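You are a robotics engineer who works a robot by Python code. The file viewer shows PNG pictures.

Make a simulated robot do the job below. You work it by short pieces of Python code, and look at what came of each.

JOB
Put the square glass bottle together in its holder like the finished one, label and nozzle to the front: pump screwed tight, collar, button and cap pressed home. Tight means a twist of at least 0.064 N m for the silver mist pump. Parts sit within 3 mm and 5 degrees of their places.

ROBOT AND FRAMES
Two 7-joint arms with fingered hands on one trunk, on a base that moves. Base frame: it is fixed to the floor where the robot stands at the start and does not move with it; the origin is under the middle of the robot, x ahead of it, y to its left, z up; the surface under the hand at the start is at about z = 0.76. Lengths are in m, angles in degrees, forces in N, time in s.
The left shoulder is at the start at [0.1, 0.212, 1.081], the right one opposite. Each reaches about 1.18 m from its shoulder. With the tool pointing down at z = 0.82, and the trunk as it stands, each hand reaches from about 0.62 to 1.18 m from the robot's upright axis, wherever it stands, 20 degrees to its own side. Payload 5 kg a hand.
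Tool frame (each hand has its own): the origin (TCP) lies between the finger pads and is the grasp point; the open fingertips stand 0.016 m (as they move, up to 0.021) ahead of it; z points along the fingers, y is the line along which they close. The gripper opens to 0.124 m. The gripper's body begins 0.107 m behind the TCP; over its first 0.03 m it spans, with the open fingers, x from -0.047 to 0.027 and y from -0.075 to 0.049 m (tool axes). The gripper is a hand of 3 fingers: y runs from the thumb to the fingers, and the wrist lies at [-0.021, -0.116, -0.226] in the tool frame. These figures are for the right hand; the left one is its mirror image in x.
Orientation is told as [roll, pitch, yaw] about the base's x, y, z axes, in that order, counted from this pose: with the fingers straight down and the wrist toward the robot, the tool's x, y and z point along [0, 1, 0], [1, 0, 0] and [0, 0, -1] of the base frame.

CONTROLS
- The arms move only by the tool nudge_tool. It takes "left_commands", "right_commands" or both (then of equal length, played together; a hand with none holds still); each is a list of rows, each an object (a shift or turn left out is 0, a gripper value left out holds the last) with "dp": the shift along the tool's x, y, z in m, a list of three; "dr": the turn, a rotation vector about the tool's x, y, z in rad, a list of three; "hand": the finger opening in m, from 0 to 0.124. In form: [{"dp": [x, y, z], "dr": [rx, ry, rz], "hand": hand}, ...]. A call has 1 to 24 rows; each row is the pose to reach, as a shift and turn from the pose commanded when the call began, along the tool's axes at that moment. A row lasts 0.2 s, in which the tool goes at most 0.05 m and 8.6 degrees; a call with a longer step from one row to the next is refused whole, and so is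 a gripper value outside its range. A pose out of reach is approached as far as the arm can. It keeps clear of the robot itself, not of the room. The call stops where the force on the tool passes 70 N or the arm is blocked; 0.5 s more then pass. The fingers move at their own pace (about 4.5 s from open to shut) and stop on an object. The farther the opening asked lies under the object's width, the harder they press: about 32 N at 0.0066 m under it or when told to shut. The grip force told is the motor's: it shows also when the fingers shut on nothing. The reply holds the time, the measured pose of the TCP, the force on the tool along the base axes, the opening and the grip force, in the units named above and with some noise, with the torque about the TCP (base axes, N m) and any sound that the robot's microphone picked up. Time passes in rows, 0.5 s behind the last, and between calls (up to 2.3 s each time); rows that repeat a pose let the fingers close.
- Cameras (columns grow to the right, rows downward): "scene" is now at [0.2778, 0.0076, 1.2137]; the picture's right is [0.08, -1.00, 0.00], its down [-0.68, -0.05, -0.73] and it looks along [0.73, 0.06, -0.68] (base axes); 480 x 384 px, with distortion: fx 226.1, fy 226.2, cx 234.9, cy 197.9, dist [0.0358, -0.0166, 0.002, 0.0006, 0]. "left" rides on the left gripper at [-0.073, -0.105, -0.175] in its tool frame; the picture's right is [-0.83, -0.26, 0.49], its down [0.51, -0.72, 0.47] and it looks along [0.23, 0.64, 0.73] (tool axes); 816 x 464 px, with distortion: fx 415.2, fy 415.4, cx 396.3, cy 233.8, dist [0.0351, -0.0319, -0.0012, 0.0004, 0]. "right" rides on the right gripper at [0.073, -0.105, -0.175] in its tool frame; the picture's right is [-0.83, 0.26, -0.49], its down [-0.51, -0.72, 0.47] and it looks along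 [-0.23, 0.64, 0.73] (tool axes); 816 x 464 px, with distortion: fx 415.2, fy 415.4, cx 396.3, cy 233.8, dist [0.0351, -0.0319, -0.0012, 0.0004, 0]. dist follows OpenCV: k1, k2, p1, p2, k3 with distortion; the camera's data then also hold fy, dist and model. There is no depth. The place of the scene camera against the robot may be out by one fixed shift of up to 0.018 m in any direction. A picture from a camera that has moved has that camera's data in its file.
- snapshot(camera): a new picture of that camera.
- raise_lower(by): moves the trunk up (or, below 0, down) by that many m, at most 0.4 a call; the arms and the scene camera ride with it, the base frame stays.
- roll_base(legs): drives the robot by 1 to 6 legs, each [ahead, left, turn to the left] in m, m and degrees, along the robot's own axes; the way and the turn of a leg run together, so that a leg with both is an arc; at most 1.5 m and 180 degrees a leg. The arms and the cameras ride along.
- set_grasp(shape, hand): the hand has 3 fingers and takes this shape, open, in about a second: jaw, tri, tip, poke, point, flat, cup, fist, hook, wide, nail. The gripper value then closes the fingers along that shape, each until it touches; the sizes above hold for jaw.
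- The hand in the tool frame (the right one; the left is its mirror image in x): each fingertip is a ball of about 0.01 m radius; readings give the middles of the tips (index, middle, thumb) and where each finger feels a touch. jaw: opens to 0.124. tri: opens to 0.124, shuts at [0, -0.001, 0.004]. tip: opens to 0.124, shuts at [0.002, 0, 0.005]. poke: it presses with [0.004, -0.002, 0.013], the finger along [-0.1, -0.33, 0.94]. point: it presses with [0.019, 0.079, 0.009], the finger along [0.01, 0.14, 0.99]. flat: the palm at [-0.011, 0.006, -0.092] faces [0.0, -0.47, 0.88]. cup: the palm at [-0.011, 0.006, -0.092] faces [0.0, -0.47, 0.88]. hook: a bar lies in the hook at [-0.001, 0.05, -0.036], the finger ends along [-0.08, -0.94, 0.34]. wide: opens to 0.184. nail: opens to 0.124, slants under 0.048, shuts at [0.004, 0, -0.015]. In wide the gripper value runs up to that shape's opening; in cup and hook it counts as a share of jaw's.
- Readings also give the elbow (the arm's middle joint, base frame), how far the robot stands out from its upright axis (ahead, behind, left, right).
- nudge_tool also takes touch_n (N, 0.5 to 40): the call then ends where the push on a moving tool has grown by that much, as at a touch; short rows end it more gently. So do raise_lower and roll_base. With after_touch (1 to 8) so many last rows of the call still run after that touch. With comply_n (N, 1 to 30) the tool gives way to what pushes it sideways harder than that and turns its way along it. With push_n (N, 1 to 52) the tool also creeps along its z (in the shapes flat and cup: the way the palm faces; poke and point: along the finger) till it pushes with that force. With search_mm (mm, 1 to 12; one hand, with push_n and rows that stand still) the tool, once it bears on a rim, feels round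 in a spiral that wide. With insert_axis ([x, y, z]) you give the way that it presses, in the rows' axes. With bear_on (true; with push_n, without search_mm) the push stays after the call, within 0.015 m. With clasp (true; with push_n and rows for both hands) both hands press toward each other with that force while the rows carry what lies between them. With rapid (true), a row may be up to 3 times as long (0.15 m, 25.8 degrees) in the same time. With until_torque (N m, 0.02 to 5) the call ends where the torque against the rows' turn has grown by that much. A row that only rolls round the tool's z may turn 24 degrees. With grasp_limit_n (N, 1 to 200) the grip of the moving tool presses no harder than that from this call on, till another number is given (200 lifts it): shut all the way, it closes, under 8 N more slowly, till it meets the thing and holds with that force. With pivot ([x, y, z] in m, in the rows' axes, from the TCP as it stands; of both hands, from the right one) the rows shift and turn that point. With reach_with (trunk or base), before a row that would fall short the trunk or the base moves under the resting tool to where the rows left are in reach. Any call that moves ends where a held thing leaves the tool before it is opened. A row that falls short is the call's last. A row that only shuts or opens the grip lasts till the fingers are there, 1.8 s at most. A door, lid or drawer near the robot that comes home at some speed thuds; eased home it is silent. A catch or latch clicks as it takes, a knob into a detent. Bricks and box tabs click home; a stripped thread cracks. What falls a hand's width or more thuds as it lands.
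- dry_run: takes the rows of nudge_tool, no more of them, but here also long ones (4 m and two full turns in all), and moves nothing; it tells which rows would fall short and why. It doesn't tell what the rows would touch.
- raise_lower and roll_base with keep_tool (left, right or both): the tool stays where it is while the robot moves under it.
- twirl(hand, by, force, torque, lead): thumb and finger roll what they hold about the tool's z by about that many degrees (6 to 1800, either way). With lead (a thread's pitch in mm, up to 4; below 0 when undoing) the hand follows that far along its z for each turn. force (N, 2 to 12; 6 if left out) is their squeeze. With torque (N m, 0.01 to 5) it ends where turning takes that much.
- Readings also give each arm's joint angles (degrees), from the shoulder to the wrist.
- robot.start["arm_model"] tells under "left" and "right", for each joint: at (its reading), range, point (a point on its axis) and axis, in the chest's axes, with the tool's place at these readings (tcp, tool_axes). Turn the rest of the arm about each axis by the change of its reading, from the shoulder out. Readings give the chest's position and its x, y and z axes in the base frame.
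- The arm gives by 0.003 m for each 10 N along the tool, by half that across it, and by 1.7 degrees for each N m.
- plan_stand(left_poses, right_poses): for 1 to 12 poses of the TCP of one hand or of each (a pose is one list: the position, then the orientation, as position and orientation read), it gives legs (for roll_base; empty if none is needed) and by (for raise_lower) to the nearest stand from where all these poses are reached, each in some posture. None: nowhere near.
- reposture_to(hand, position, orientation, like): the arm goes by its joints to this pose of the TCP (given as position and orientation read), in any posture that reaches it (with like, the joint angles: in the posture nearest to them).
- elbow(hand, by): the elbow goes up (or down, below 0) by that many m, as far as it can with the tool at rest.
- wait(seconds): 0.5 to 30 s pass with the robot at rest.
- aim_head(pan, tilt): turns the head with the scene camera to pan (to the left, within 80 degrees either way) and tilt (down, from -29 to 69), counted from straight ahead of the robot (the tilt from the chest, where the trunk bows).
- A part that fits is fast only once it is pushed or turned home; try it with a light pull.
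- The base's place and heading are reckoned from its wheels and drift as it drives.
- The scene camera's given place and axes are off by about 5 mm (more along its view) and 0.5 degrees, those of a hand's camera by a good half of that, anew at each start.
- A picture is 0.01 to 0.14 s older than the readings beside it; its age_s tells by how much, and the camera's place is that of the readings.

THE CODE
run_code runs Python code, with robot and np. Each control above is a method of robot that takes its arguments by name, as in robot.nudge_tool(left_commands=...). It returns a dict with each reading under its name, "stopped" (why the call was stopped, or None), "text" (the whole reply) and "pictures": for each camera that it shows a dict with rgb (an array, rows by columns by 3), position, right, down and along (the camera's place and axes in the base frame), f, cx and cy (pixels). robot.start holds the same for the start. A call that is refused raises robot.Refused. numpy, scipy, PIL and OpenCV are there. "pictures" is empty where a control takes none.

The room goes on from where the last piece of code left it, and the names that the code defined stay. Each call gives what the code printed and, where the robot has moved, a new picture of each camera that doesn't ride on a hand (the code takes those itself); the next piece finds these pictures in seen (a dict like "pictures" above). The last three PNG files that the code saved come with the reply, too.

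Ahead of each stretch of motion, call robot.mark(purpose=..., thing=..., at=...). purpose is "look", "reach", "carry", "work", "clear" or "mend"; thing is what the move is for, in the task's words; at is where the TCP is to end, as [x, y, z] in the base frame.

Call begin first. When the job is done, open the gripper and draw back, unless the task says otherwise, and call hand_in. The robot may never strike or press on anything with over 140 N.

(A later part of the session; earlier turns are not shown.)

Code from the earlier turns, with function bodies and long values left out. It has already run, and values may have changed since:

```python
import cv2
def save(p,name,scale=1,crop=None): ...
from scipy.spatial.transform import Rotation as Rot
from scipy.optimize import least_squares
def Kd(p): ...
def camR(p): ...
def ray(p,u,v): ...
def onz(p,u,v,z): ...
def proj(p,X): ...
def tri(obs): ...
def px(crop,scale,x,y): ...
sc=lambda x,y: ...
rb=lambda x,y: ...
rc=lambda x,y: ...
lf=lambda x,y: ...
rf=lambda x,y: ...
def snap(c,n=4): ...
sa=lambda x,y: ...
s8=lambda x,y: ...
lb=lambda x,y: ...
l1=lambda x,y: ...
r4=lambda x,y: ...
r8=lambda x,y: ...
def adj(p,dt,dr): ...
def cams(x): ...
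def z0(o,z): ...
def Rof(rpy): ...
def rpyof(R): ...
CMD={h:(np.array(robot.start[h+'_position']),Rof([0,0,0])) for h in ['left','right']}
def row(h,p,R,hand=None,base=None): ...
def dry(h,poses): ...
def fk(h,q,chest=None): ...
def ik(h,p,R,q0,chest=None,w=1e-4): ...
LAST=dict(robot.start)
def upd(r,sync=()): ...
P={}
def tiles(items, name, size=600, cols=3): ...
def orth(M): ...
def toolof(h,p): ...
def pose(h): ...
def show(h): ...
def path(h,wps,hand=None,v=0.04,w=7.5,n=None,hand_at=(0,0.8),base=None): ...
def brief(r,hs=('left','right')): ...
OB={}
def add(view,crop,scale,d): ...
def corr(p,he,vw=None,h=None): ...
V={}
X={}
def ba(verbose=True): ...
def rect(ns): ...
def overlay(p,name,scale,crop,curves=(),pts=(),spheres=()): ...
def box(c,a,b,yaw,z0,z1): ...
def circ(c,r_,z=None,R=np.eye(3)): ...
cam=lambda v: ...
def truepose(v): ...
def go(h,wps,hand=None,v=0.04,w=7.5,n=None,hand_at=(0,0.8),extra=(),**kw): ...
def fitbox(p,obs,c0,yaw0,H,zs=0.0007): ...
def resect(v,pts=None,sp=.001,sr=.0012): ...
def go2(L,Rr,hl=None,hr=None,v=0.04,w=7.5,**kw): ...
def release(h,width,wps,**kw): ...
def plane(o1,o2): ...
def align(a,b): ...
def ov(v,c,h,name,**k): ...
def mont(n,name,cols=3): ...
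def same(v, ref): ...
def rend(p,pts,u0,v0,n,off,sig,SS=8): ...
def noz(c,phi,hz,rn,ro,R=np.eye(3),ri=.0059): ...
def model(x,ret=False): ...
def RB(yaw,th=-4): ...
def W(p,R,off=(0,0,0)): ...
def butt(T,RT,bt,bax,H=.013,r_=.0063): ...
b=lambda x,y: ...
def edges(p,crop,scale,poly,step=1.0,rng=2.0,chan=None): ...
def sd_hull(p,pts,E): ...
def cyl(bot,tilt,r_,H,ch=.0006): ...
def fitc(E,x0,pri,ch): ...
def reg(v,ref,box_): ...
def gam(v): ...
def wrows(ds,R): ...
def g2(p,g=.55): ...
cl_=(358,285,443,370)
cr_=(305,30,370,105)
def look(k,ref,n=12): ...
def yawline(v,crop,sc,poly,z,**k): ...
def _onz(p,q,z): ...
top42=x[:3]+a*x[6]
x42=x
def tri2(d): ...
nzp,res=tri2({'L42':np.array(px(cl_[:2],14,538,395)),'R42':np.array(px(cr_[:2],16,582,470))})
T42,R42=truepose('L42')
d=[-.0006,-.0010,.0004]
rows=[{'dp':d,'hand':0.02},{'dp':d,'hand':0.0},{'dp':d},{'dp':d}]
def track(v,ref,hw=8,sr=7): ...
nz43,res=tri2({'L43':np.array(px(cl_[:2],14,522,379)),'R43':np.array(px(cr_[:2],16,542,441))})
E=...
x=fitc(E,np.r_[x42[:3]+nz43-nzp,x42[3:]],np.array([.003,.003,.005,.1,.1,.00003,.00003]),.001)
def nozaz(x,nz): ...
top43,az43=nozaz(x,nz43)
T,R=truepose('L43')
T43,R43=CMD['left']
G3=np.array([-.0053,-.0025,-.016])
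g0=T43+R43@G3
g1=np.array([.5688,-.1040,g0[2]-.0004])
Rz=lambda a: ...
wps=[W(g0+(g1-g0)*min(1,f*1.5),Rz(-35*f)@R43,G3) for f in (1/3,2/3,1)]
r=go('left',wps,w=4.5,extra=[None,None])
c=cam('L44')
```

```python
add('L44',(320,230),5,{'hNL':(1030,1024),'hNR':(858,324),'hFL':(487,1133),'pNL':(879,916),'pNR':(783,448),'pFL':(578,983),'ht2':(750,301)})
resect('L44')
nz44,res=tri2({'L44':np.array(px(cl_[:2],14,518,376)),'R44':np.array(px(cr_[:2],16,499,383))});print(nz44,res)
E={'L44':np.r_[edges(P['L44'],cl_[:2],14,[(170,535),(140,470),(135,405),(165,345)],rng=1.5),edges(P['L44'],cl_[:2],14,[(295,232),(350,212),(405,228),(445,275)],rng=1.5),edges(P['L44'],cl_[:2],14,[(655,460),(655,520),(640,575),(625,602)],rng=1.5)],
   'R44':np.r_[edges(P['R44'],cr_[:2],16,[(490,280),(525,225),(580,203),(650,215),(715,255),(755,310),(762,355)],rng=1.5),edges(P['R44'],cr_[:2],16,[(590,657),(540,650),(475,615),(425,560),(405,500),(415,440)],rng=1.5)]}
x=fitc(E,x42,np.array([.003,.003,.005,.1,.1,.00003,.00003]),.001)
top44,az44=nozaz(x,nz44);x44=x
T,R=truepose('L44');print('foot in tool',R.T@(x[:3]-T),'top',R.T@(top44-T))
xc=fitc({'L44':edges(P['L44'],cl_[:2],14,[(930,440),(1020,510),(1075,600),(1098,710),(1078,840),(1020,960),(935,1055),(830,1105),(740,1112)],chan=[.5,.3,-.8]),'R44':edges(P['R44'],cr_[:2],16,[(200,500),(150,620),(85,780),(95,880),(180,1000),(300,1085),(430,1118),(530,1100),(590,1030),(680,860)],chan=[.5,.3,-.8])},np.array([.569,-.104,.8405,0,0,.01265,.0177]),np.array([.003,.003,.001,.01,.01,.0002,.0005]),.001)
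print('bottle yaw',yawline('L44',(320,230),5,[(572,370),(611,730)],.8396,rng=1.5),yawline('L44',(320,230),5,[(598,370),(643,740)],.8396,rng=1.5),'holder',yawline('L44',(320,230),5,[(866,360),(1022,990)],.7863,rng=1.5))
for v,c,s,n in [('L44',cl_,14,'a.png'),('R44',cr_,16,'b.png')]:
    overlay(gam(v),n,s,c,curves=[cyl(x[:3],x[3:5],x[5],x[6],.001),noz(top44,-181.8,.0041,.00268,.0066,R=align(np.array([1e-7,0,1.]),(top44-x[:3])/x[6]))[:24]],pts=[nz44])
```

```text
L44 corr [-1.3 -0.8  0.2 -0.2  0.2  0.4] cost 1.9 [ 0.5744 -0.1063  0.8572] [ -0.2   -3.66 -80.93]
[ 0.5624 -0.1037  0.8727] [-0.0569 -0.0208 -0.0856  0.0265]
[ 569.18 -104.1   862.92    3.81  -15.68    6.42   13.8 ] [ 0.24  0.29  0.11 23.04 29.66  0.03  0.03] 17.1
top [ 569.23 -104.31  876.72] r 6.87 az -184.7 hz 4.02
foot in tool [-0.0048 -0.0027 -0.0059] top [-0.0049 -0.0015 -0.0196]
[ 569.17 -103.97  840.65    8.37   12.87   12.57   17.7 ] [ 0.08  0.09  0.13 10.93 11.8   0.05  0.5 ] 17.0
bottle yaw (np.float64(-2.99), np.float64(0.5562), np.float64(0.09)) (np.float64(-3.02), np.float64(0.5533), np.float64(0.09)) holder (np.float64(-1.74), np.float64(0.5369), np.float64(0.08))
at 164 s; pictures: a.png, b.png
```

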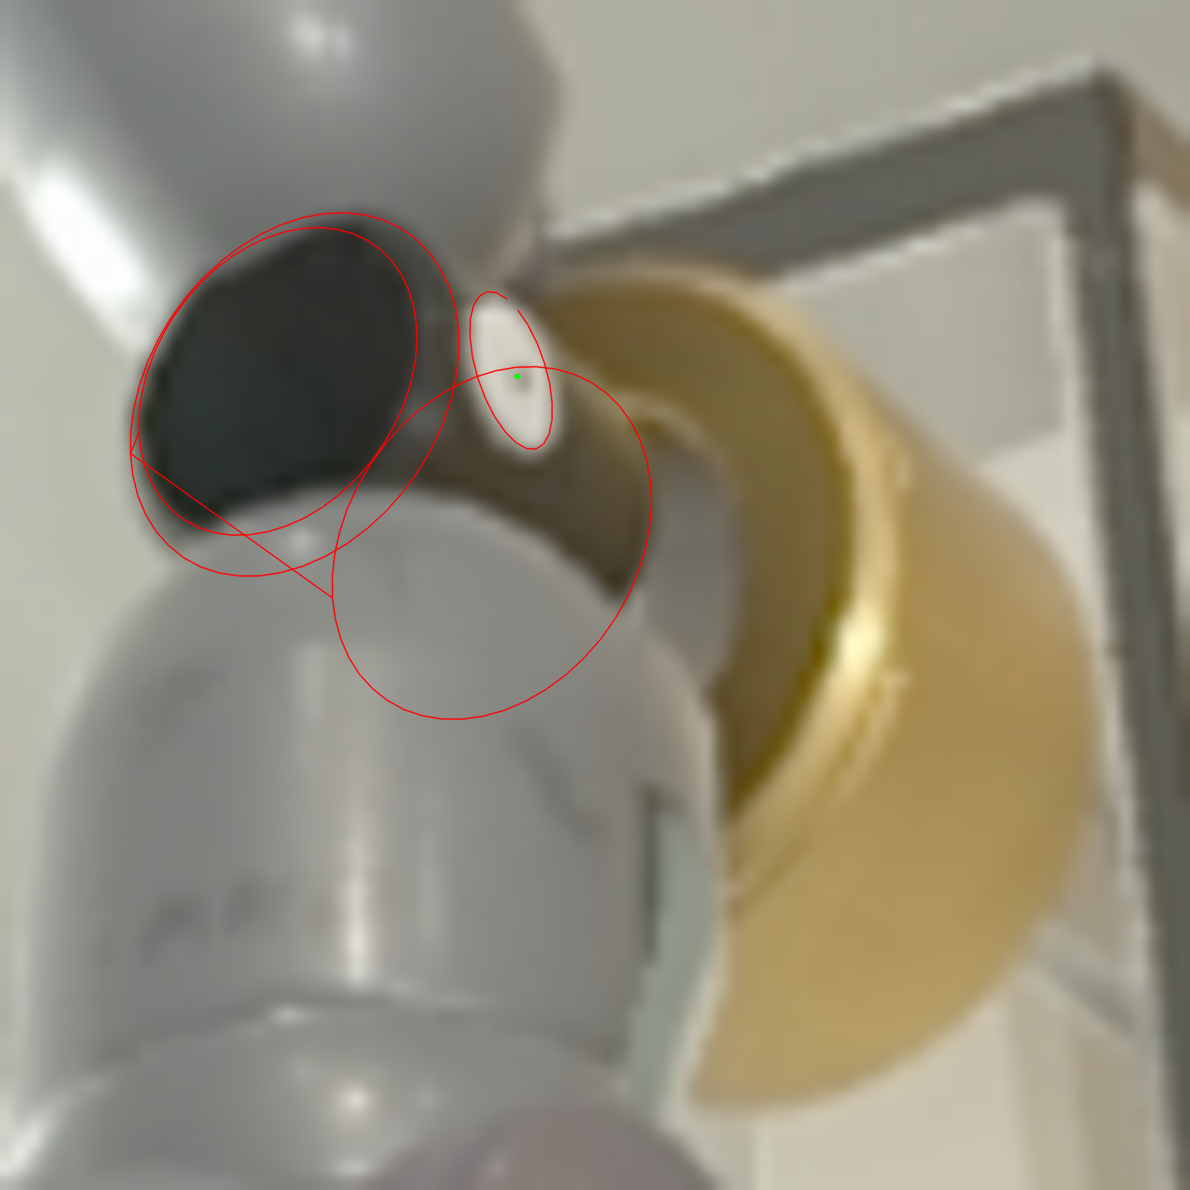

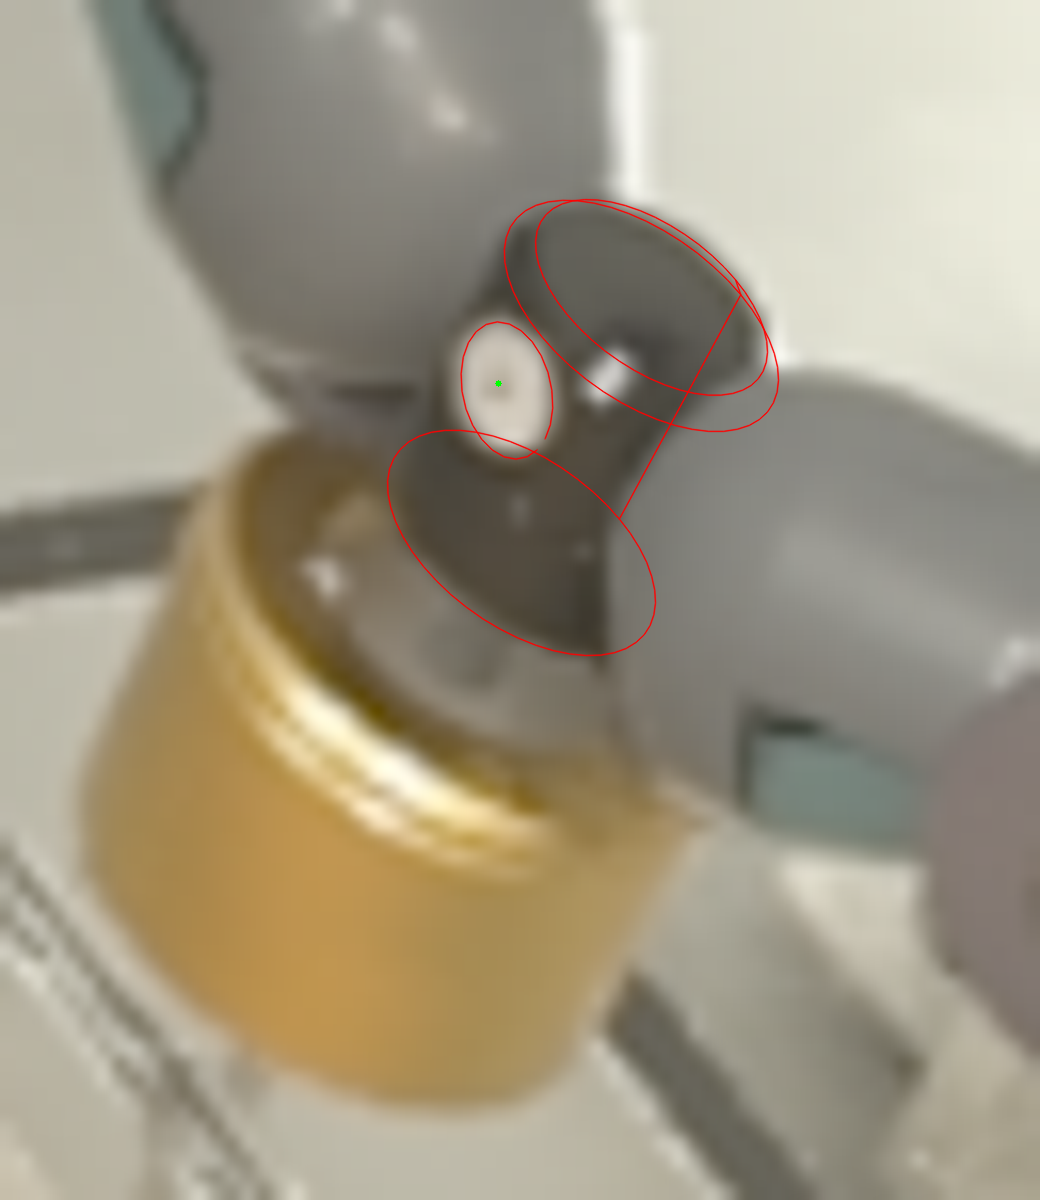

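```python
T44,R44=truepose('L44')
ax_=np.array([-.1*np.cos(np.radians(-81)),-.1*np.sin(np.radians(-81)),-1.]);ax_[0]-=.02
robot.mark(purpose='work',thing='button',at=[float(v) for v in T44+ax_*.0065])
rows=wrows([ax_*s for s in (.001,.0022,.0034,.0046,.0057,.0065,.0065,.0065)],R44)
r=robot.nudge_tool(left_commands=rows);upd(r);brief(r,['left'])
P['L45']=snap('left',12);P['R45']=snap('right',12);same('R45','R22');track('L45','L44',sr=9);resect('L45')
save(g2(P['L45']),'a.png',14,cl_);save(g2(P['R45']),'b.png',16,cr_)
```

```text
t: 165.2
left_position: [0.5744, -0.1063, 0.8545]
left_orientation: [-0.2, -3.6, -80.9]
left_force: [1.6, -0.7, 7.6]
left_mean force: [0.39, 0.2, 6.96]
left_moment: [-0.01, 0.04, -0.01]
left_width: 0.0079
left_grip_force: 11.1
left_shape: nail
left_fingertips: [[-0.006, 0.0107, -0.0149], [0.0127, -0.0041, -0.0697], [-0.0029, -0.0162, -0.017]]
left_touch: [[-0.0046, 0.0058, -0.0151], -, [-0.0035, -0.0081, -0.0167]]
left_joint angles: [122.3, 31.3, -85.8, 102.2, 95.6, -52.9, -13.0]
left_elbow: [0.3958, 0.43, 1.0536]
left joints allow a turn about the tool's z of: [160.0, -170.0]
shift [-0.0449 -0.3395]
hNR [-2.25 -1.5 ] 0.99; pFL [-3.125 -0.625] 0.98; pNR [-2.5   -1.625] 0.98; ht2 [-2.    -1.375] 1.0; hNL [-2.625 -0.75 ] 0.99; pNL [-2.625 -0.875] 0.99; 
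L45 corr [-0.4 -1.2  0.4 -0.4  0.1  0.5] cost 2.1 [ 0.5738 -0.1064  0.8543] [ -0.14  -3.62 -80.9 ]
at 165 s; pictures: scene, a.png, b.png
```

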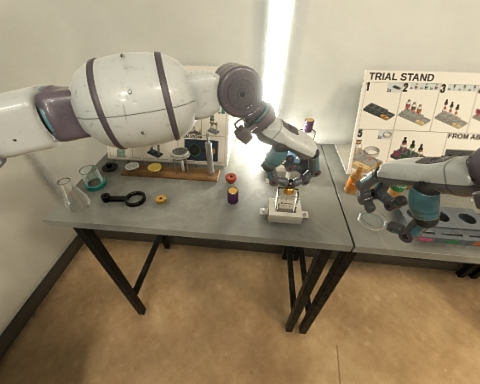

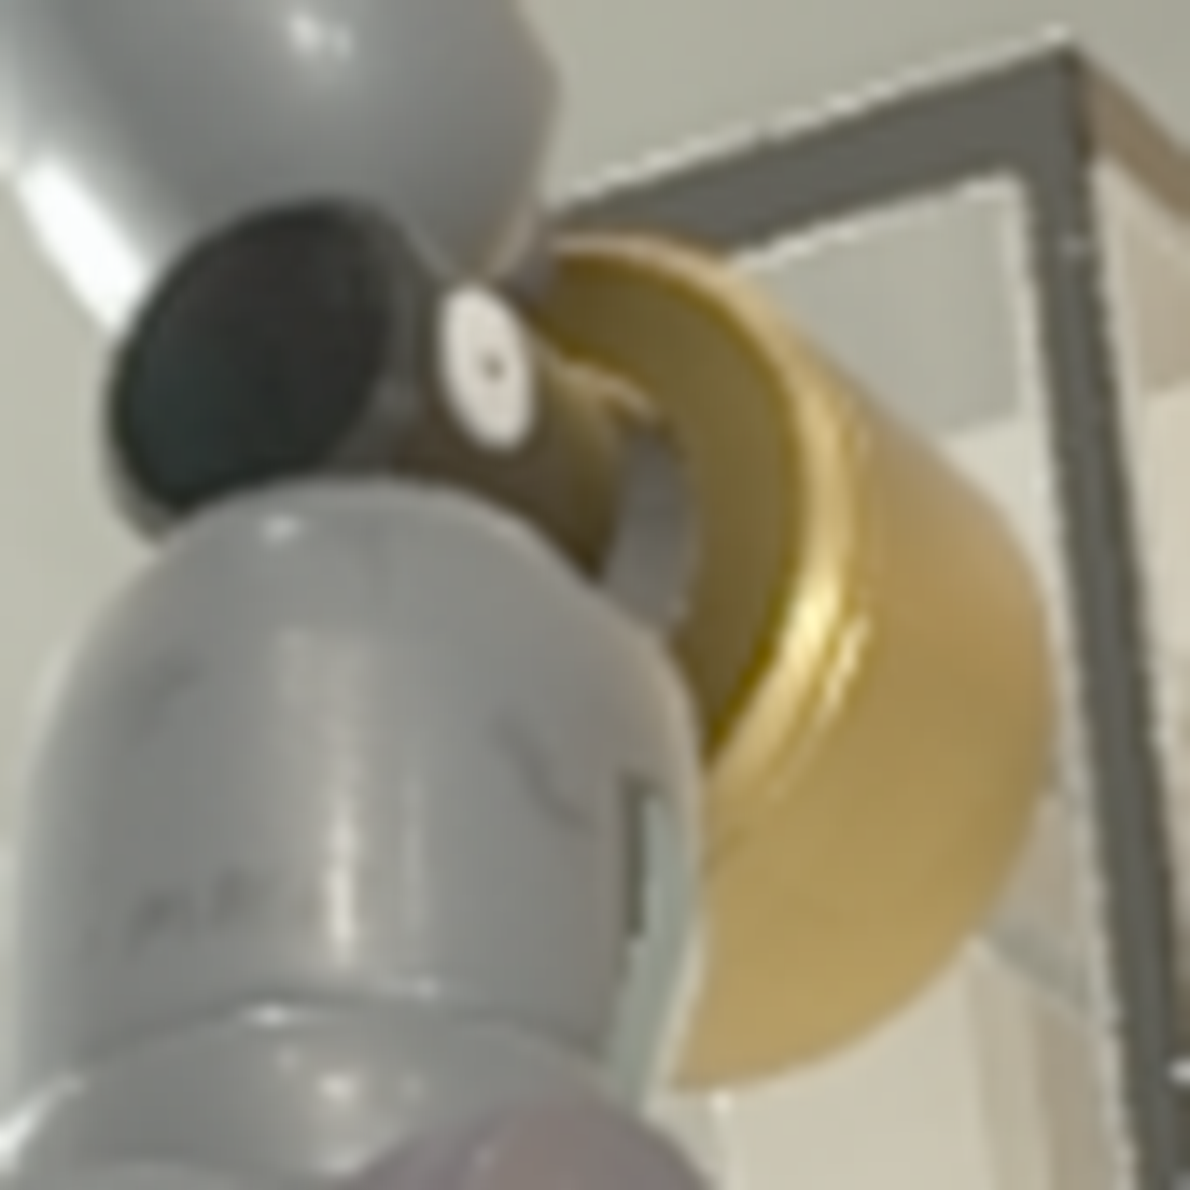

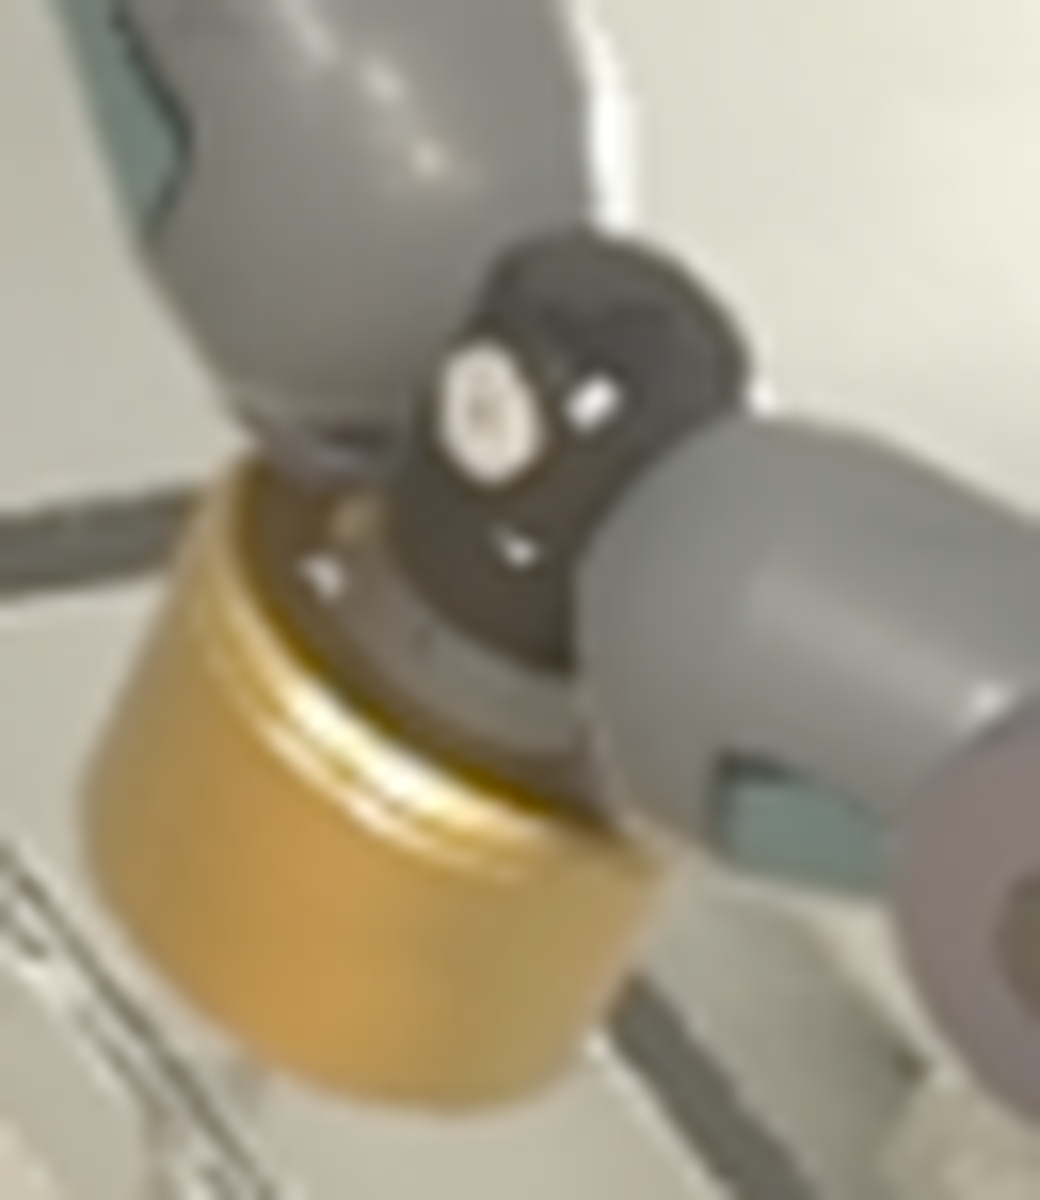

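```python
nz45,res=tri2({'L45':np.array(px(cl_[:2],14,491,366)),'R45':np.array(px(cr_[:2],16,484,408))});print(nz45,res,np.round((nz45-nz44)*1e3,2))
E={'L45':np.r_[edges(P['L45'],cl_[:2],14,[(140,525),(110,460),(108,385),(145,305),(215,230),(290,200),(355,200),(400,230)],rng=1.5),edges(P['L45'],cl_[:2],14,[(620,460),(617,510),(600,565)],rng=1.5)],
   'R45':np.r_[edges(P['R45'],cr_[:2],16,[(475,310),(505,255),(560,232),(630,238),(695,275),(740,335),(748,390)],rng=1.5),edges(P['R45'],cr_[:2],16,[(560,678),(515,668),(450,635),(405,580),(388,525),(398,470)],rng=1.5)]}
x=fitc(E,x44-[0,0,.0015,0,0,0,0],np.array([.003,.003,.005,.1,.1,.00003,.00003]),.001)
top45,az45=nozaz(x,nz45);x45=x
T,R=truepose('L45');print('foot in tool',R.T@(x[:3]-T),'top',R.T@(top45-T))
print('bottle yaw',yawline('L45',(317.5,228.5),5,[(572,370),(611,730)],.8396,rng=1.5))
tips=[T+R@np.array(q) for q in LAST['left_fingertips']];print(tips)
for v,c,s,n in [('L45',cl_,14,'a.png'),('R45',cr_,16,'b.png')]:
    overlay(gam(v),n,s,c,curves=[cyl(x[:3],x[3:5],x[5],x[6],.001),circ([.569,-.104,.8585],.0115)],pts=[nz45,np.r_[tips[0][:2],.8585],np.r_[tips[2][:2],.8585],np.r_[(T+R@[-.004,-.012,-.005])[:2],.8585]],spheres=[(tips[0],.01),(tips[2],.01)])
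```

```text
[ 0.562  -0.1036  0.8713] [-0.12   -0.0429 -0.181   0.0579] [-0.39  0.06 -1.44]
[ 568.98 -104.17  861.55  -13.22  -20.71    6.43   13.8 ] [ 0.22  0.23  0.09 22.32 26.55  0.03  0.03] 8.1
top [ 568.8  -104.46  875.35] r 6.91 az -186.2 hz 3.98
foot in tool [-0.0044 -0.0025 -0.0074] top [-0.0047 -0.0014 -0.0211]
bottle yaw (np.float64(-3.03), np.float64(0.556), np.float64(0.08))
[array([ 0.5695, -0.117 ,  0.8699]), array([ 0.5852, -0.096 ,  0.9236]), array([ 0.5683, -0.0898,  0.8703])]
at 165 s; pictures: a.png, b.png
```

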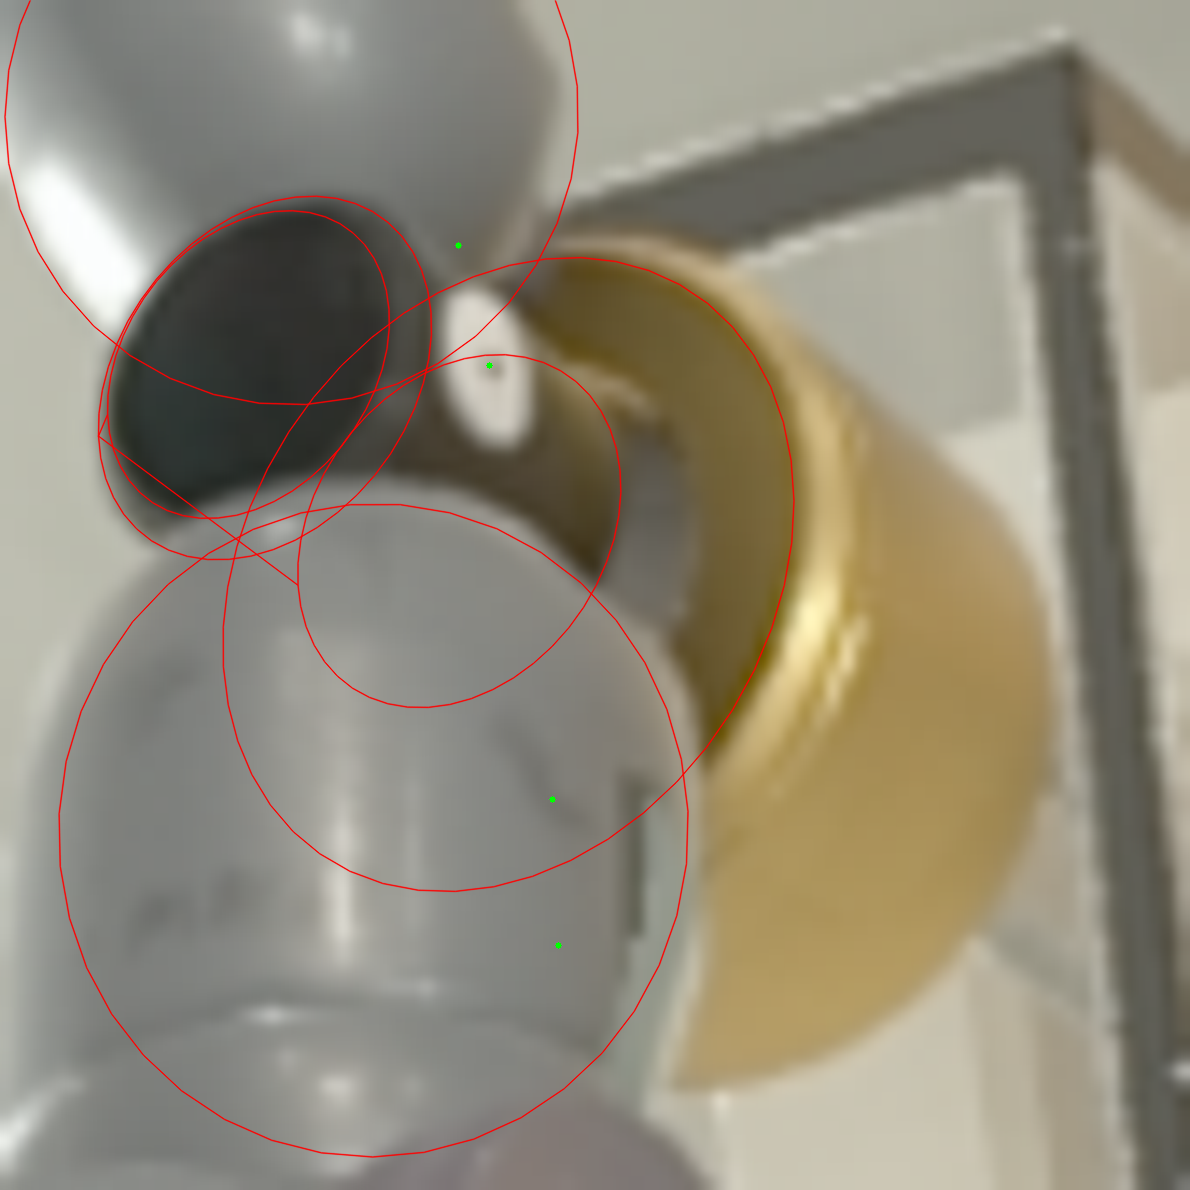

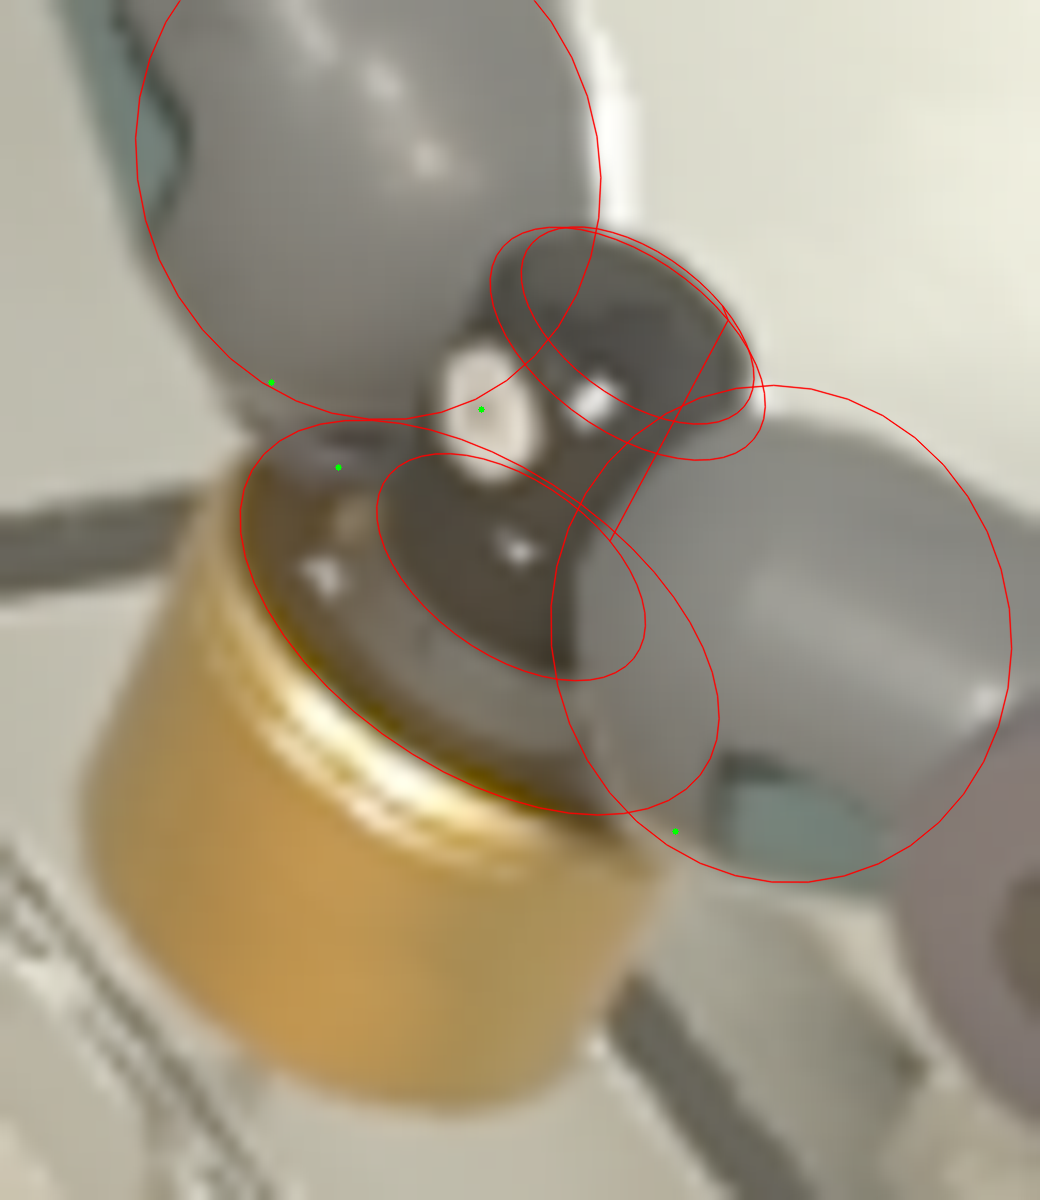

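```python
from scipy.ndimage import gaussian_filter, map_coordinates
def lin(v): return (np.asarray(P[v]['rgb'],float).mean(2)/255)
def blob(v,c0,rad,thr=.5):
    I=lin(v);g=np.arange(-rad,rad+.01,.1);xx_,yy_=np.meshgrid(g+c0[0],g+c0[1]);A=map_coordinates(I,[yy_,xx_],order=3)
    lo=np.percentile(A,15);hi=np.percentile(A,97);m=(A>lo+thr*(hi-lo)).astype(np.uint8)
    from scipy.ndimage import label,binary_fill_holes,binary_opening
    m=binary_opening(binary_fill_holes(m),iterations=5);L,n=label(m);k=L[len(g)//2,len(g)//2];m=L==k
    Q=np.c_[xx_[m],yy_[m]];return Q.mean(0),np.cov(Q.T)
def dot(v,c0):
    I=lin(v);g=np.arange(-1,1.01,.05);xx_,yy_=np.meshgrid(g+c0[0],g+c0[1]);A=map_coordinates(I,[yy_,xx_],order=3);k=np.unravel_index(A.argmin(),A.shape);return np.array([xx_[k],yy_[k]])
NZ={'L42':(538,395),'L43':(522,379),'L44':(518,376),'L45':(491,366),'R42':(582,470),'R43':(542,441),'R44':(499,383),'R45':(484,408)}
HL={'R42':(605,385),'R43':(575,360),'R44':(607,378),'R45':(590,401)}
DT={};BL={}
for v,q in NZ.items():
    c0=px(cl_[:2],14,*q) if v[0]=='L' else px(cr_[:2],16,*q)
    DT[v]=dot(v,c0);BL[v],C=blob(v,c0,7.5,.55);w,U=np.linalg.eigh(C)
    print(v,np.round(c0,2),np.round(DT[v],2),np.round(BL[v],2),np.round(2*np.sqrt(w),2),round(np.degrees(np.arctan2(U[0,1],U[1,1]))%180,1))
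H_={}
for v,q in HL.items():
    c0=np.array(px(cr_[:2],16,*q));I=lin(v);g=np.arange(-1.8,1.81,.1);xx_,yy_=np.meshgrid(g+c0[0],g+c0[1]-.3);A=map_coordinates(I,[yy_,xx_],order=3);A=np.clip(A-(A.min()+A[10:-10,10:-10].max())/2,0,None)*((xx_-c0[0])**2+(yy_-c0[1]+.3)**2<1.8**2)
    H_[v]=np.array([(A*xx_).sum(),(A*yy_).sum()])/A.sum();print(v,np.round(H_[v],2))
def nzpos(phi,top=top42,r_=.0066): return top+[r_*np.cos(np.radians(phi)),r_*np.sin(np.radians(phi)),-.0042]
for v in ['R43','R44','R45']:
    for nm,M,r_ in [('dot',DT,.0066),('blob',BL,.0064)]:
        d=(M[v]-H_[v])-(M['R42']-H_['R42'])
        s=least_squares(lambda f:(proj(V['R42'],nzpos(f[0],r_=r_))-proj(V['R42'],nzpos(-144.5,r_=r_)))[0]-d,[-170.]);print(v,nm,s.x,np.round(s.fun,2))
```

```text
L42 [395.96 312.75] [395.96 312.6 ] [395.55 311.83] [2.52 6.88] 14.3
L43 [394.82 311.61] [394.87 311.71] [394.43 311.66] [2.71 5.6 ] 18.0
L44 [394.54 311.39] [394.84 311.59] [394.12 311.17] [2.64 5.47] 18.3
L45 [392.61 310.68] [392.81 310.83] [392.25 310.47] [2.7  5.48] 14.5
R42 [340.91  58.91] [340.81  59.06] [340.97  58.79] [3.23 3.85] 58.9
R43 [338.41  57.09] [338.31  57.09] [338.54  57.19] [3.29 3.87] 50.6
R44 [335.72  53.47] [335.67  53.82] [336.07  53.75] [2.74 3.93] 11.0
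R45 [334.78  55.03] [334.43  55.18] [335.04  55.38] [2.68 3.97] 14.6
R42 [342.17  53.83]
R43 [340.46  52.27]
R44 [342.48  53.18]
R45 [341.6   54.58]
R43 dot [-149.4785] [ 0.03 -0.04]
R43 blob [-148.1762] [ 0.17 -0.27]
R44 dot [-185.6767] [ 0.07 -0.05]
R44 blob [-185.1184] [ 0.05 -0.04]
R45 dot [-187.1367] [ 0.29 -0.21]
R45 blob [-184.4923] [ 0.25 -0.19]
at 165 s; pictures: none, as the robot has not moved
```

```python
T45,R45=truepose('L45')
piv=[-.0046,-.0019,-.016]
robot.mark(purpose='work',thing='button',at=[float(v) for v in T45+[0,0,-.0012]])
rows=[{'dp':[float(v) for v in R45.T@np.array([.0002*f,.0002*f,-s])],'dr':[float(v) for v in R45.T@np.array([0,0,np.radians(3.0*f)])]} for f,s in [(.4,0),(.8,.0002),(1,.0005),(1,.0009),(1,.0012),(1,.0012),(1,.0012)]]
r=robot.nudge_tool(left_commands=rows,pivot=piv);upd(r);brief(r,['left'])
P['L46']=snap('left',12);P['R46']=snap('right',12);same('R46','R22');track('L46','L45',sr=9);resect('L46')
save(g2(P['L46']),'a.png',14,cl_);save(g2(P['R46']),'b.png',16,cr_)
```

```text
t: 166.7
left_position: [0.5743, -0.1051, 0.8521]
left_orientation: [-0.2, -3.7, -78.3]
left_force: [-0.1, -0.2, 7.9]
left_mean force: [0.03, -0.05, 7.94]
left_moment: [0.0, 0.08, 0.05]
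left_width: 0.0081
left_grip_force: 10.9
left_shape: nail
left_fingertips: [[-0.006, 0.0107, -0.0149], [0.0133, -0.0026, -0.0715], [-0.0029, -0.0162, -0.017]]
left_touch: [[-0.0059, 0.0048, -0.0166], -, [-0.0037, -0.0079, -0.0168]]
left_joint angles: [122.5, 31.6, -86.2, 103.1, 93.3, -52.0, -9.0]
left_elbow: [0.3949, 0.4339, 1.0518]
left joints allow a turn about the tool's z of: [170.0, -170.0]
shift [-0.0506 -0.1736]
hNR [4.125 0.125] 1.0; pFL [-1.25 -1.75] 0.97; pNR [ 2.875 -0.125] 0.99; ht2 [ 4.75 -1.25] 0.99; hNL [-2.125  2.75 ] 0.99; pNL [-0.875  1.125] 0.99; 
L46 corr [-1.  -0.4  1.3 -0.2  0.  -0.4] cost 3.1 [ 0.5748 -0.1058  0.8534] [ -0.16  -3.85 -78.19]
at 167 s; pictures: scene, a.png, b.png
```

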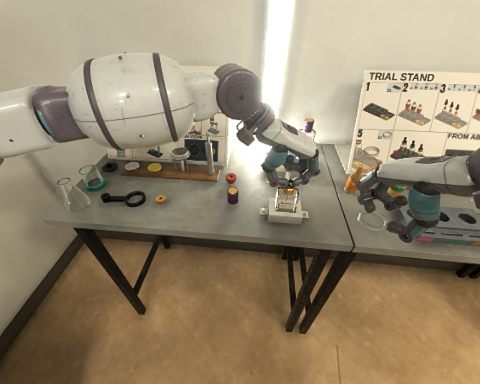

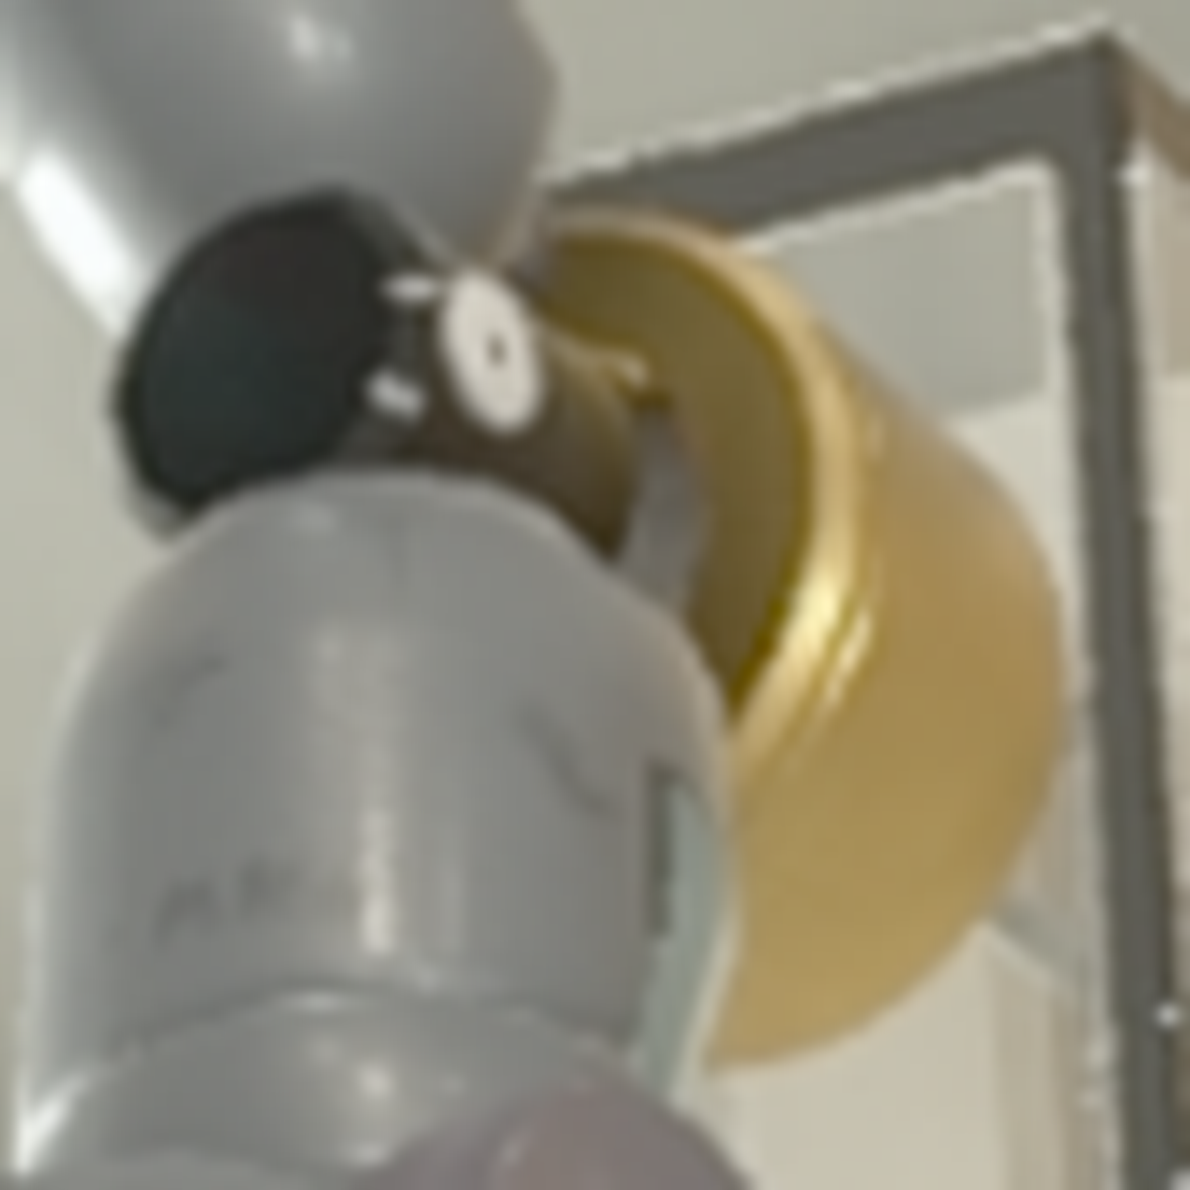

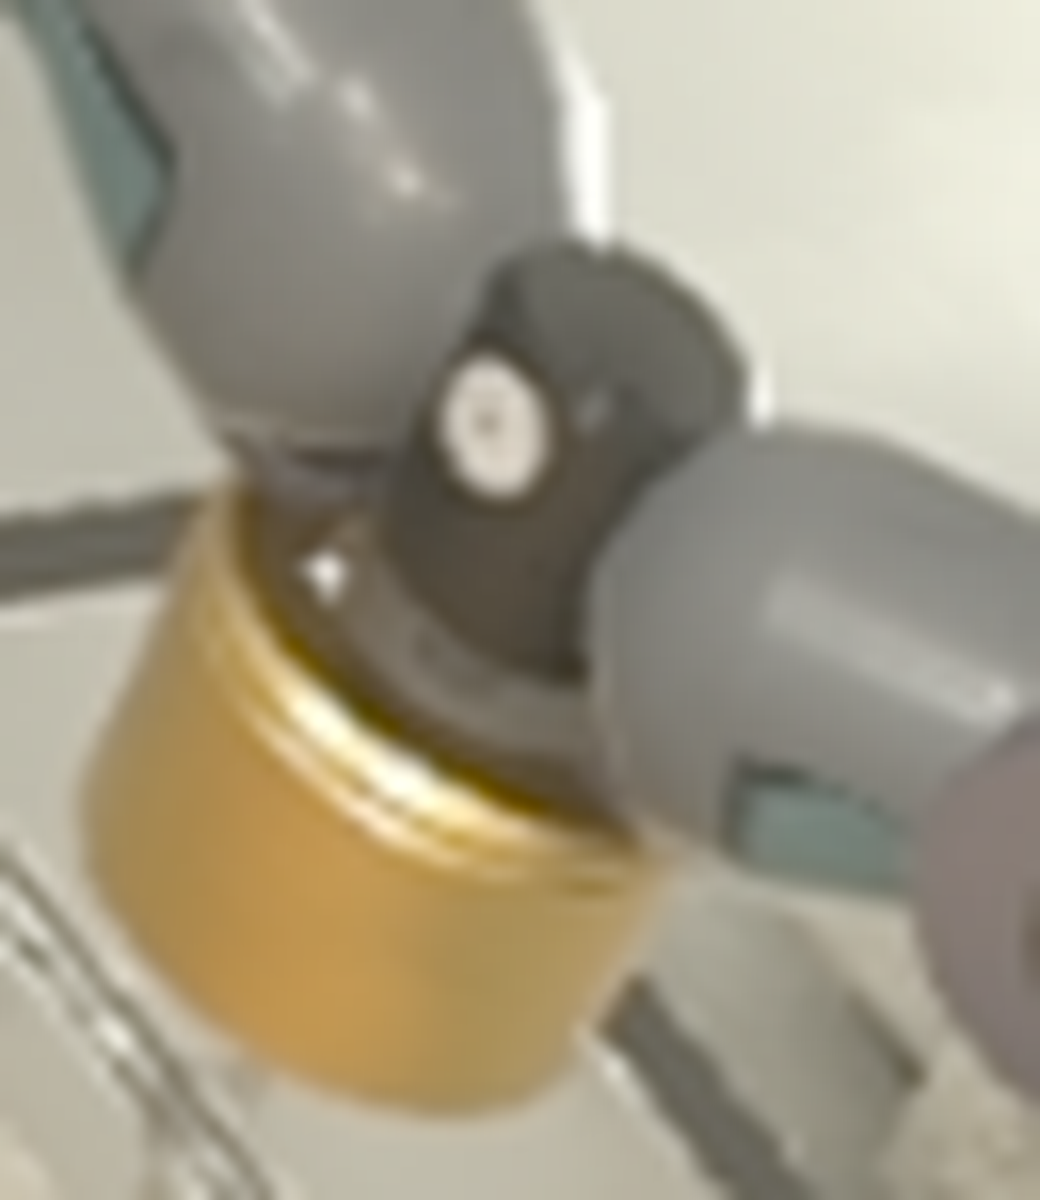

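```python
DT['L46']=dot('L46',px(cl_[:2],14,495,349));DT['R46']=dot('R46',px(cr_[:2],16,488,421))
nz46,res=tri2({v:DT[v] for v in ['L46','R46']});print(nz46,res,np.round((nz46-nz45)*1e3,2))
E={'L46':np.r_[edges(P['L46'],cl_[:2],14,[(145,520),(115,455),(113,378),(150,295),(220,220),(295,190),(360,190),(405,220)],rng=1.5),edges(P['L46'],cl_[:2],14,[(637,440),(634,495),(618,550)],rng=1.5)],
   'R46':np.r_[edges(P['R46'],cr_[:2],16,[(470,325),(500,265),(560,240),(630,248),(695,285),(738,345),(746,400)],rng=1.5),edges(P['R46'],cr_[:2],16,[(575,688),(515,680),(450,648),(402,592),(383,535),(392,480),(420,420)],rng=1.5)]}
x=fitc(E,x45,np.array([.003,.003,.005,.1,.1,.00003,.00003]),.001)
top46,az46=nozaz(x,nz46);x46=x
T,R=truepose('L46');print('foot in tool',R.T@(x[:3]-T),'top',R.T@(top46-T))
print('bottle yaw',yawline('L46',cl_[:2],14,[(1062,250),(1115,1170)],.8396,rng=1.5))
print('R blob',blob('R46',DT['R46'],7.5,.55)[0]-BL['R45'])
```

```text
[ 0.5624 -0.1038  0.8707] [-0.0699 -0.0275 -0.1067  0.0355] [ 0.45 -0.18 -0.59]
[ 568.98 -104.17  860.89   25.17    8.15    6.4    13.8 ] [ 0.25  0.22  0.1  25.27 24.15  0.04  0.03] 16.0
top [ 569.32 -104.05  874.68] r 6.8 az -182.4 hz 4.16
foot in tool [-0.0054 -0.0023 -0.0076] top [-0.0051 -0.0014 -0.0214]
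bottle yaw (np.float64(-3.06), np.float64(0.556), np.float64(0.06))
R blob [0.3515 0.8407]
at 167 s; pictures: none, as the robot has not moved
```

```python
T46,R46=truepose('L46')
robot.mark(purpose='work',thing='button',at=[float(v) for v in T46+[0,0,-.002]])
rows=wrows([[-.03*s,0,-s] for s in (.0008,.0016,.0024,.0032,.0032,.0032,.0032)],R46)
r=robot.nudge_tool(left_commands=rows);upd(r);brief(r,['left'])
P['L47']=snap('left',12);P['R47']=snap('right',12);same('R47','R22');track('L47','L46',sr=9);resect('L47')
save(g2(P['L47']),'a.png',14,cl_);save(g2(P['R47']),'b.png',16,cr_)
```

```text
t: 168.2
left_position: [0.574, -0.1053, 0.8517]
left_orientation: [-0.3, -3.8, -78.2]
left_force: [0.3, 1.0, 11.1]
left_mean force: [0.29, 0.77, 11.35]
left_moment: [0.0, 0.08, -0.03]
left_width: 0.0085
left_grip_force: 11.0
left_shape: nail
left_fingertips: [[-0.006, 0.0107, -0.0149], [0.0133, -0.0026, -0.0715], [-0.0027, -0.017, -0.0182]]
left_touch: [[-0.0061, 0.0054, -0.0145], -, [-0.0043, -0.0093, -0.016]]
left_joint angles: [122.3, 31.6, -86.2, 103.1, 93.1, -51.9, -9.0]
left_elbow: [0.3926, 0.432, 1.0523]
left joints allow a turn about the tool's z of: [170.0, -170.0]
shift [ 0.1199 -0.1156]
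hNR [-1.    -0.625] 1.0; pFL [-1.     0.125] 0.96; pNR [-1.125 -0.75 ] 0.99; ht2 [-1.25 -0.5 ] 0.99; hNL [-1.  0.] 1.0; pNL [-1.25  -0.125] 0.98; 
L47 corr [-0.1 -1.1  0.8  0.1 -0.2 -0.9] cost 5.0 [ 0.5747 -0.106   0.8521] [ -0.27  -3.88 -78.23]
at 168 s; pictures: scene, a.png, b.png
```

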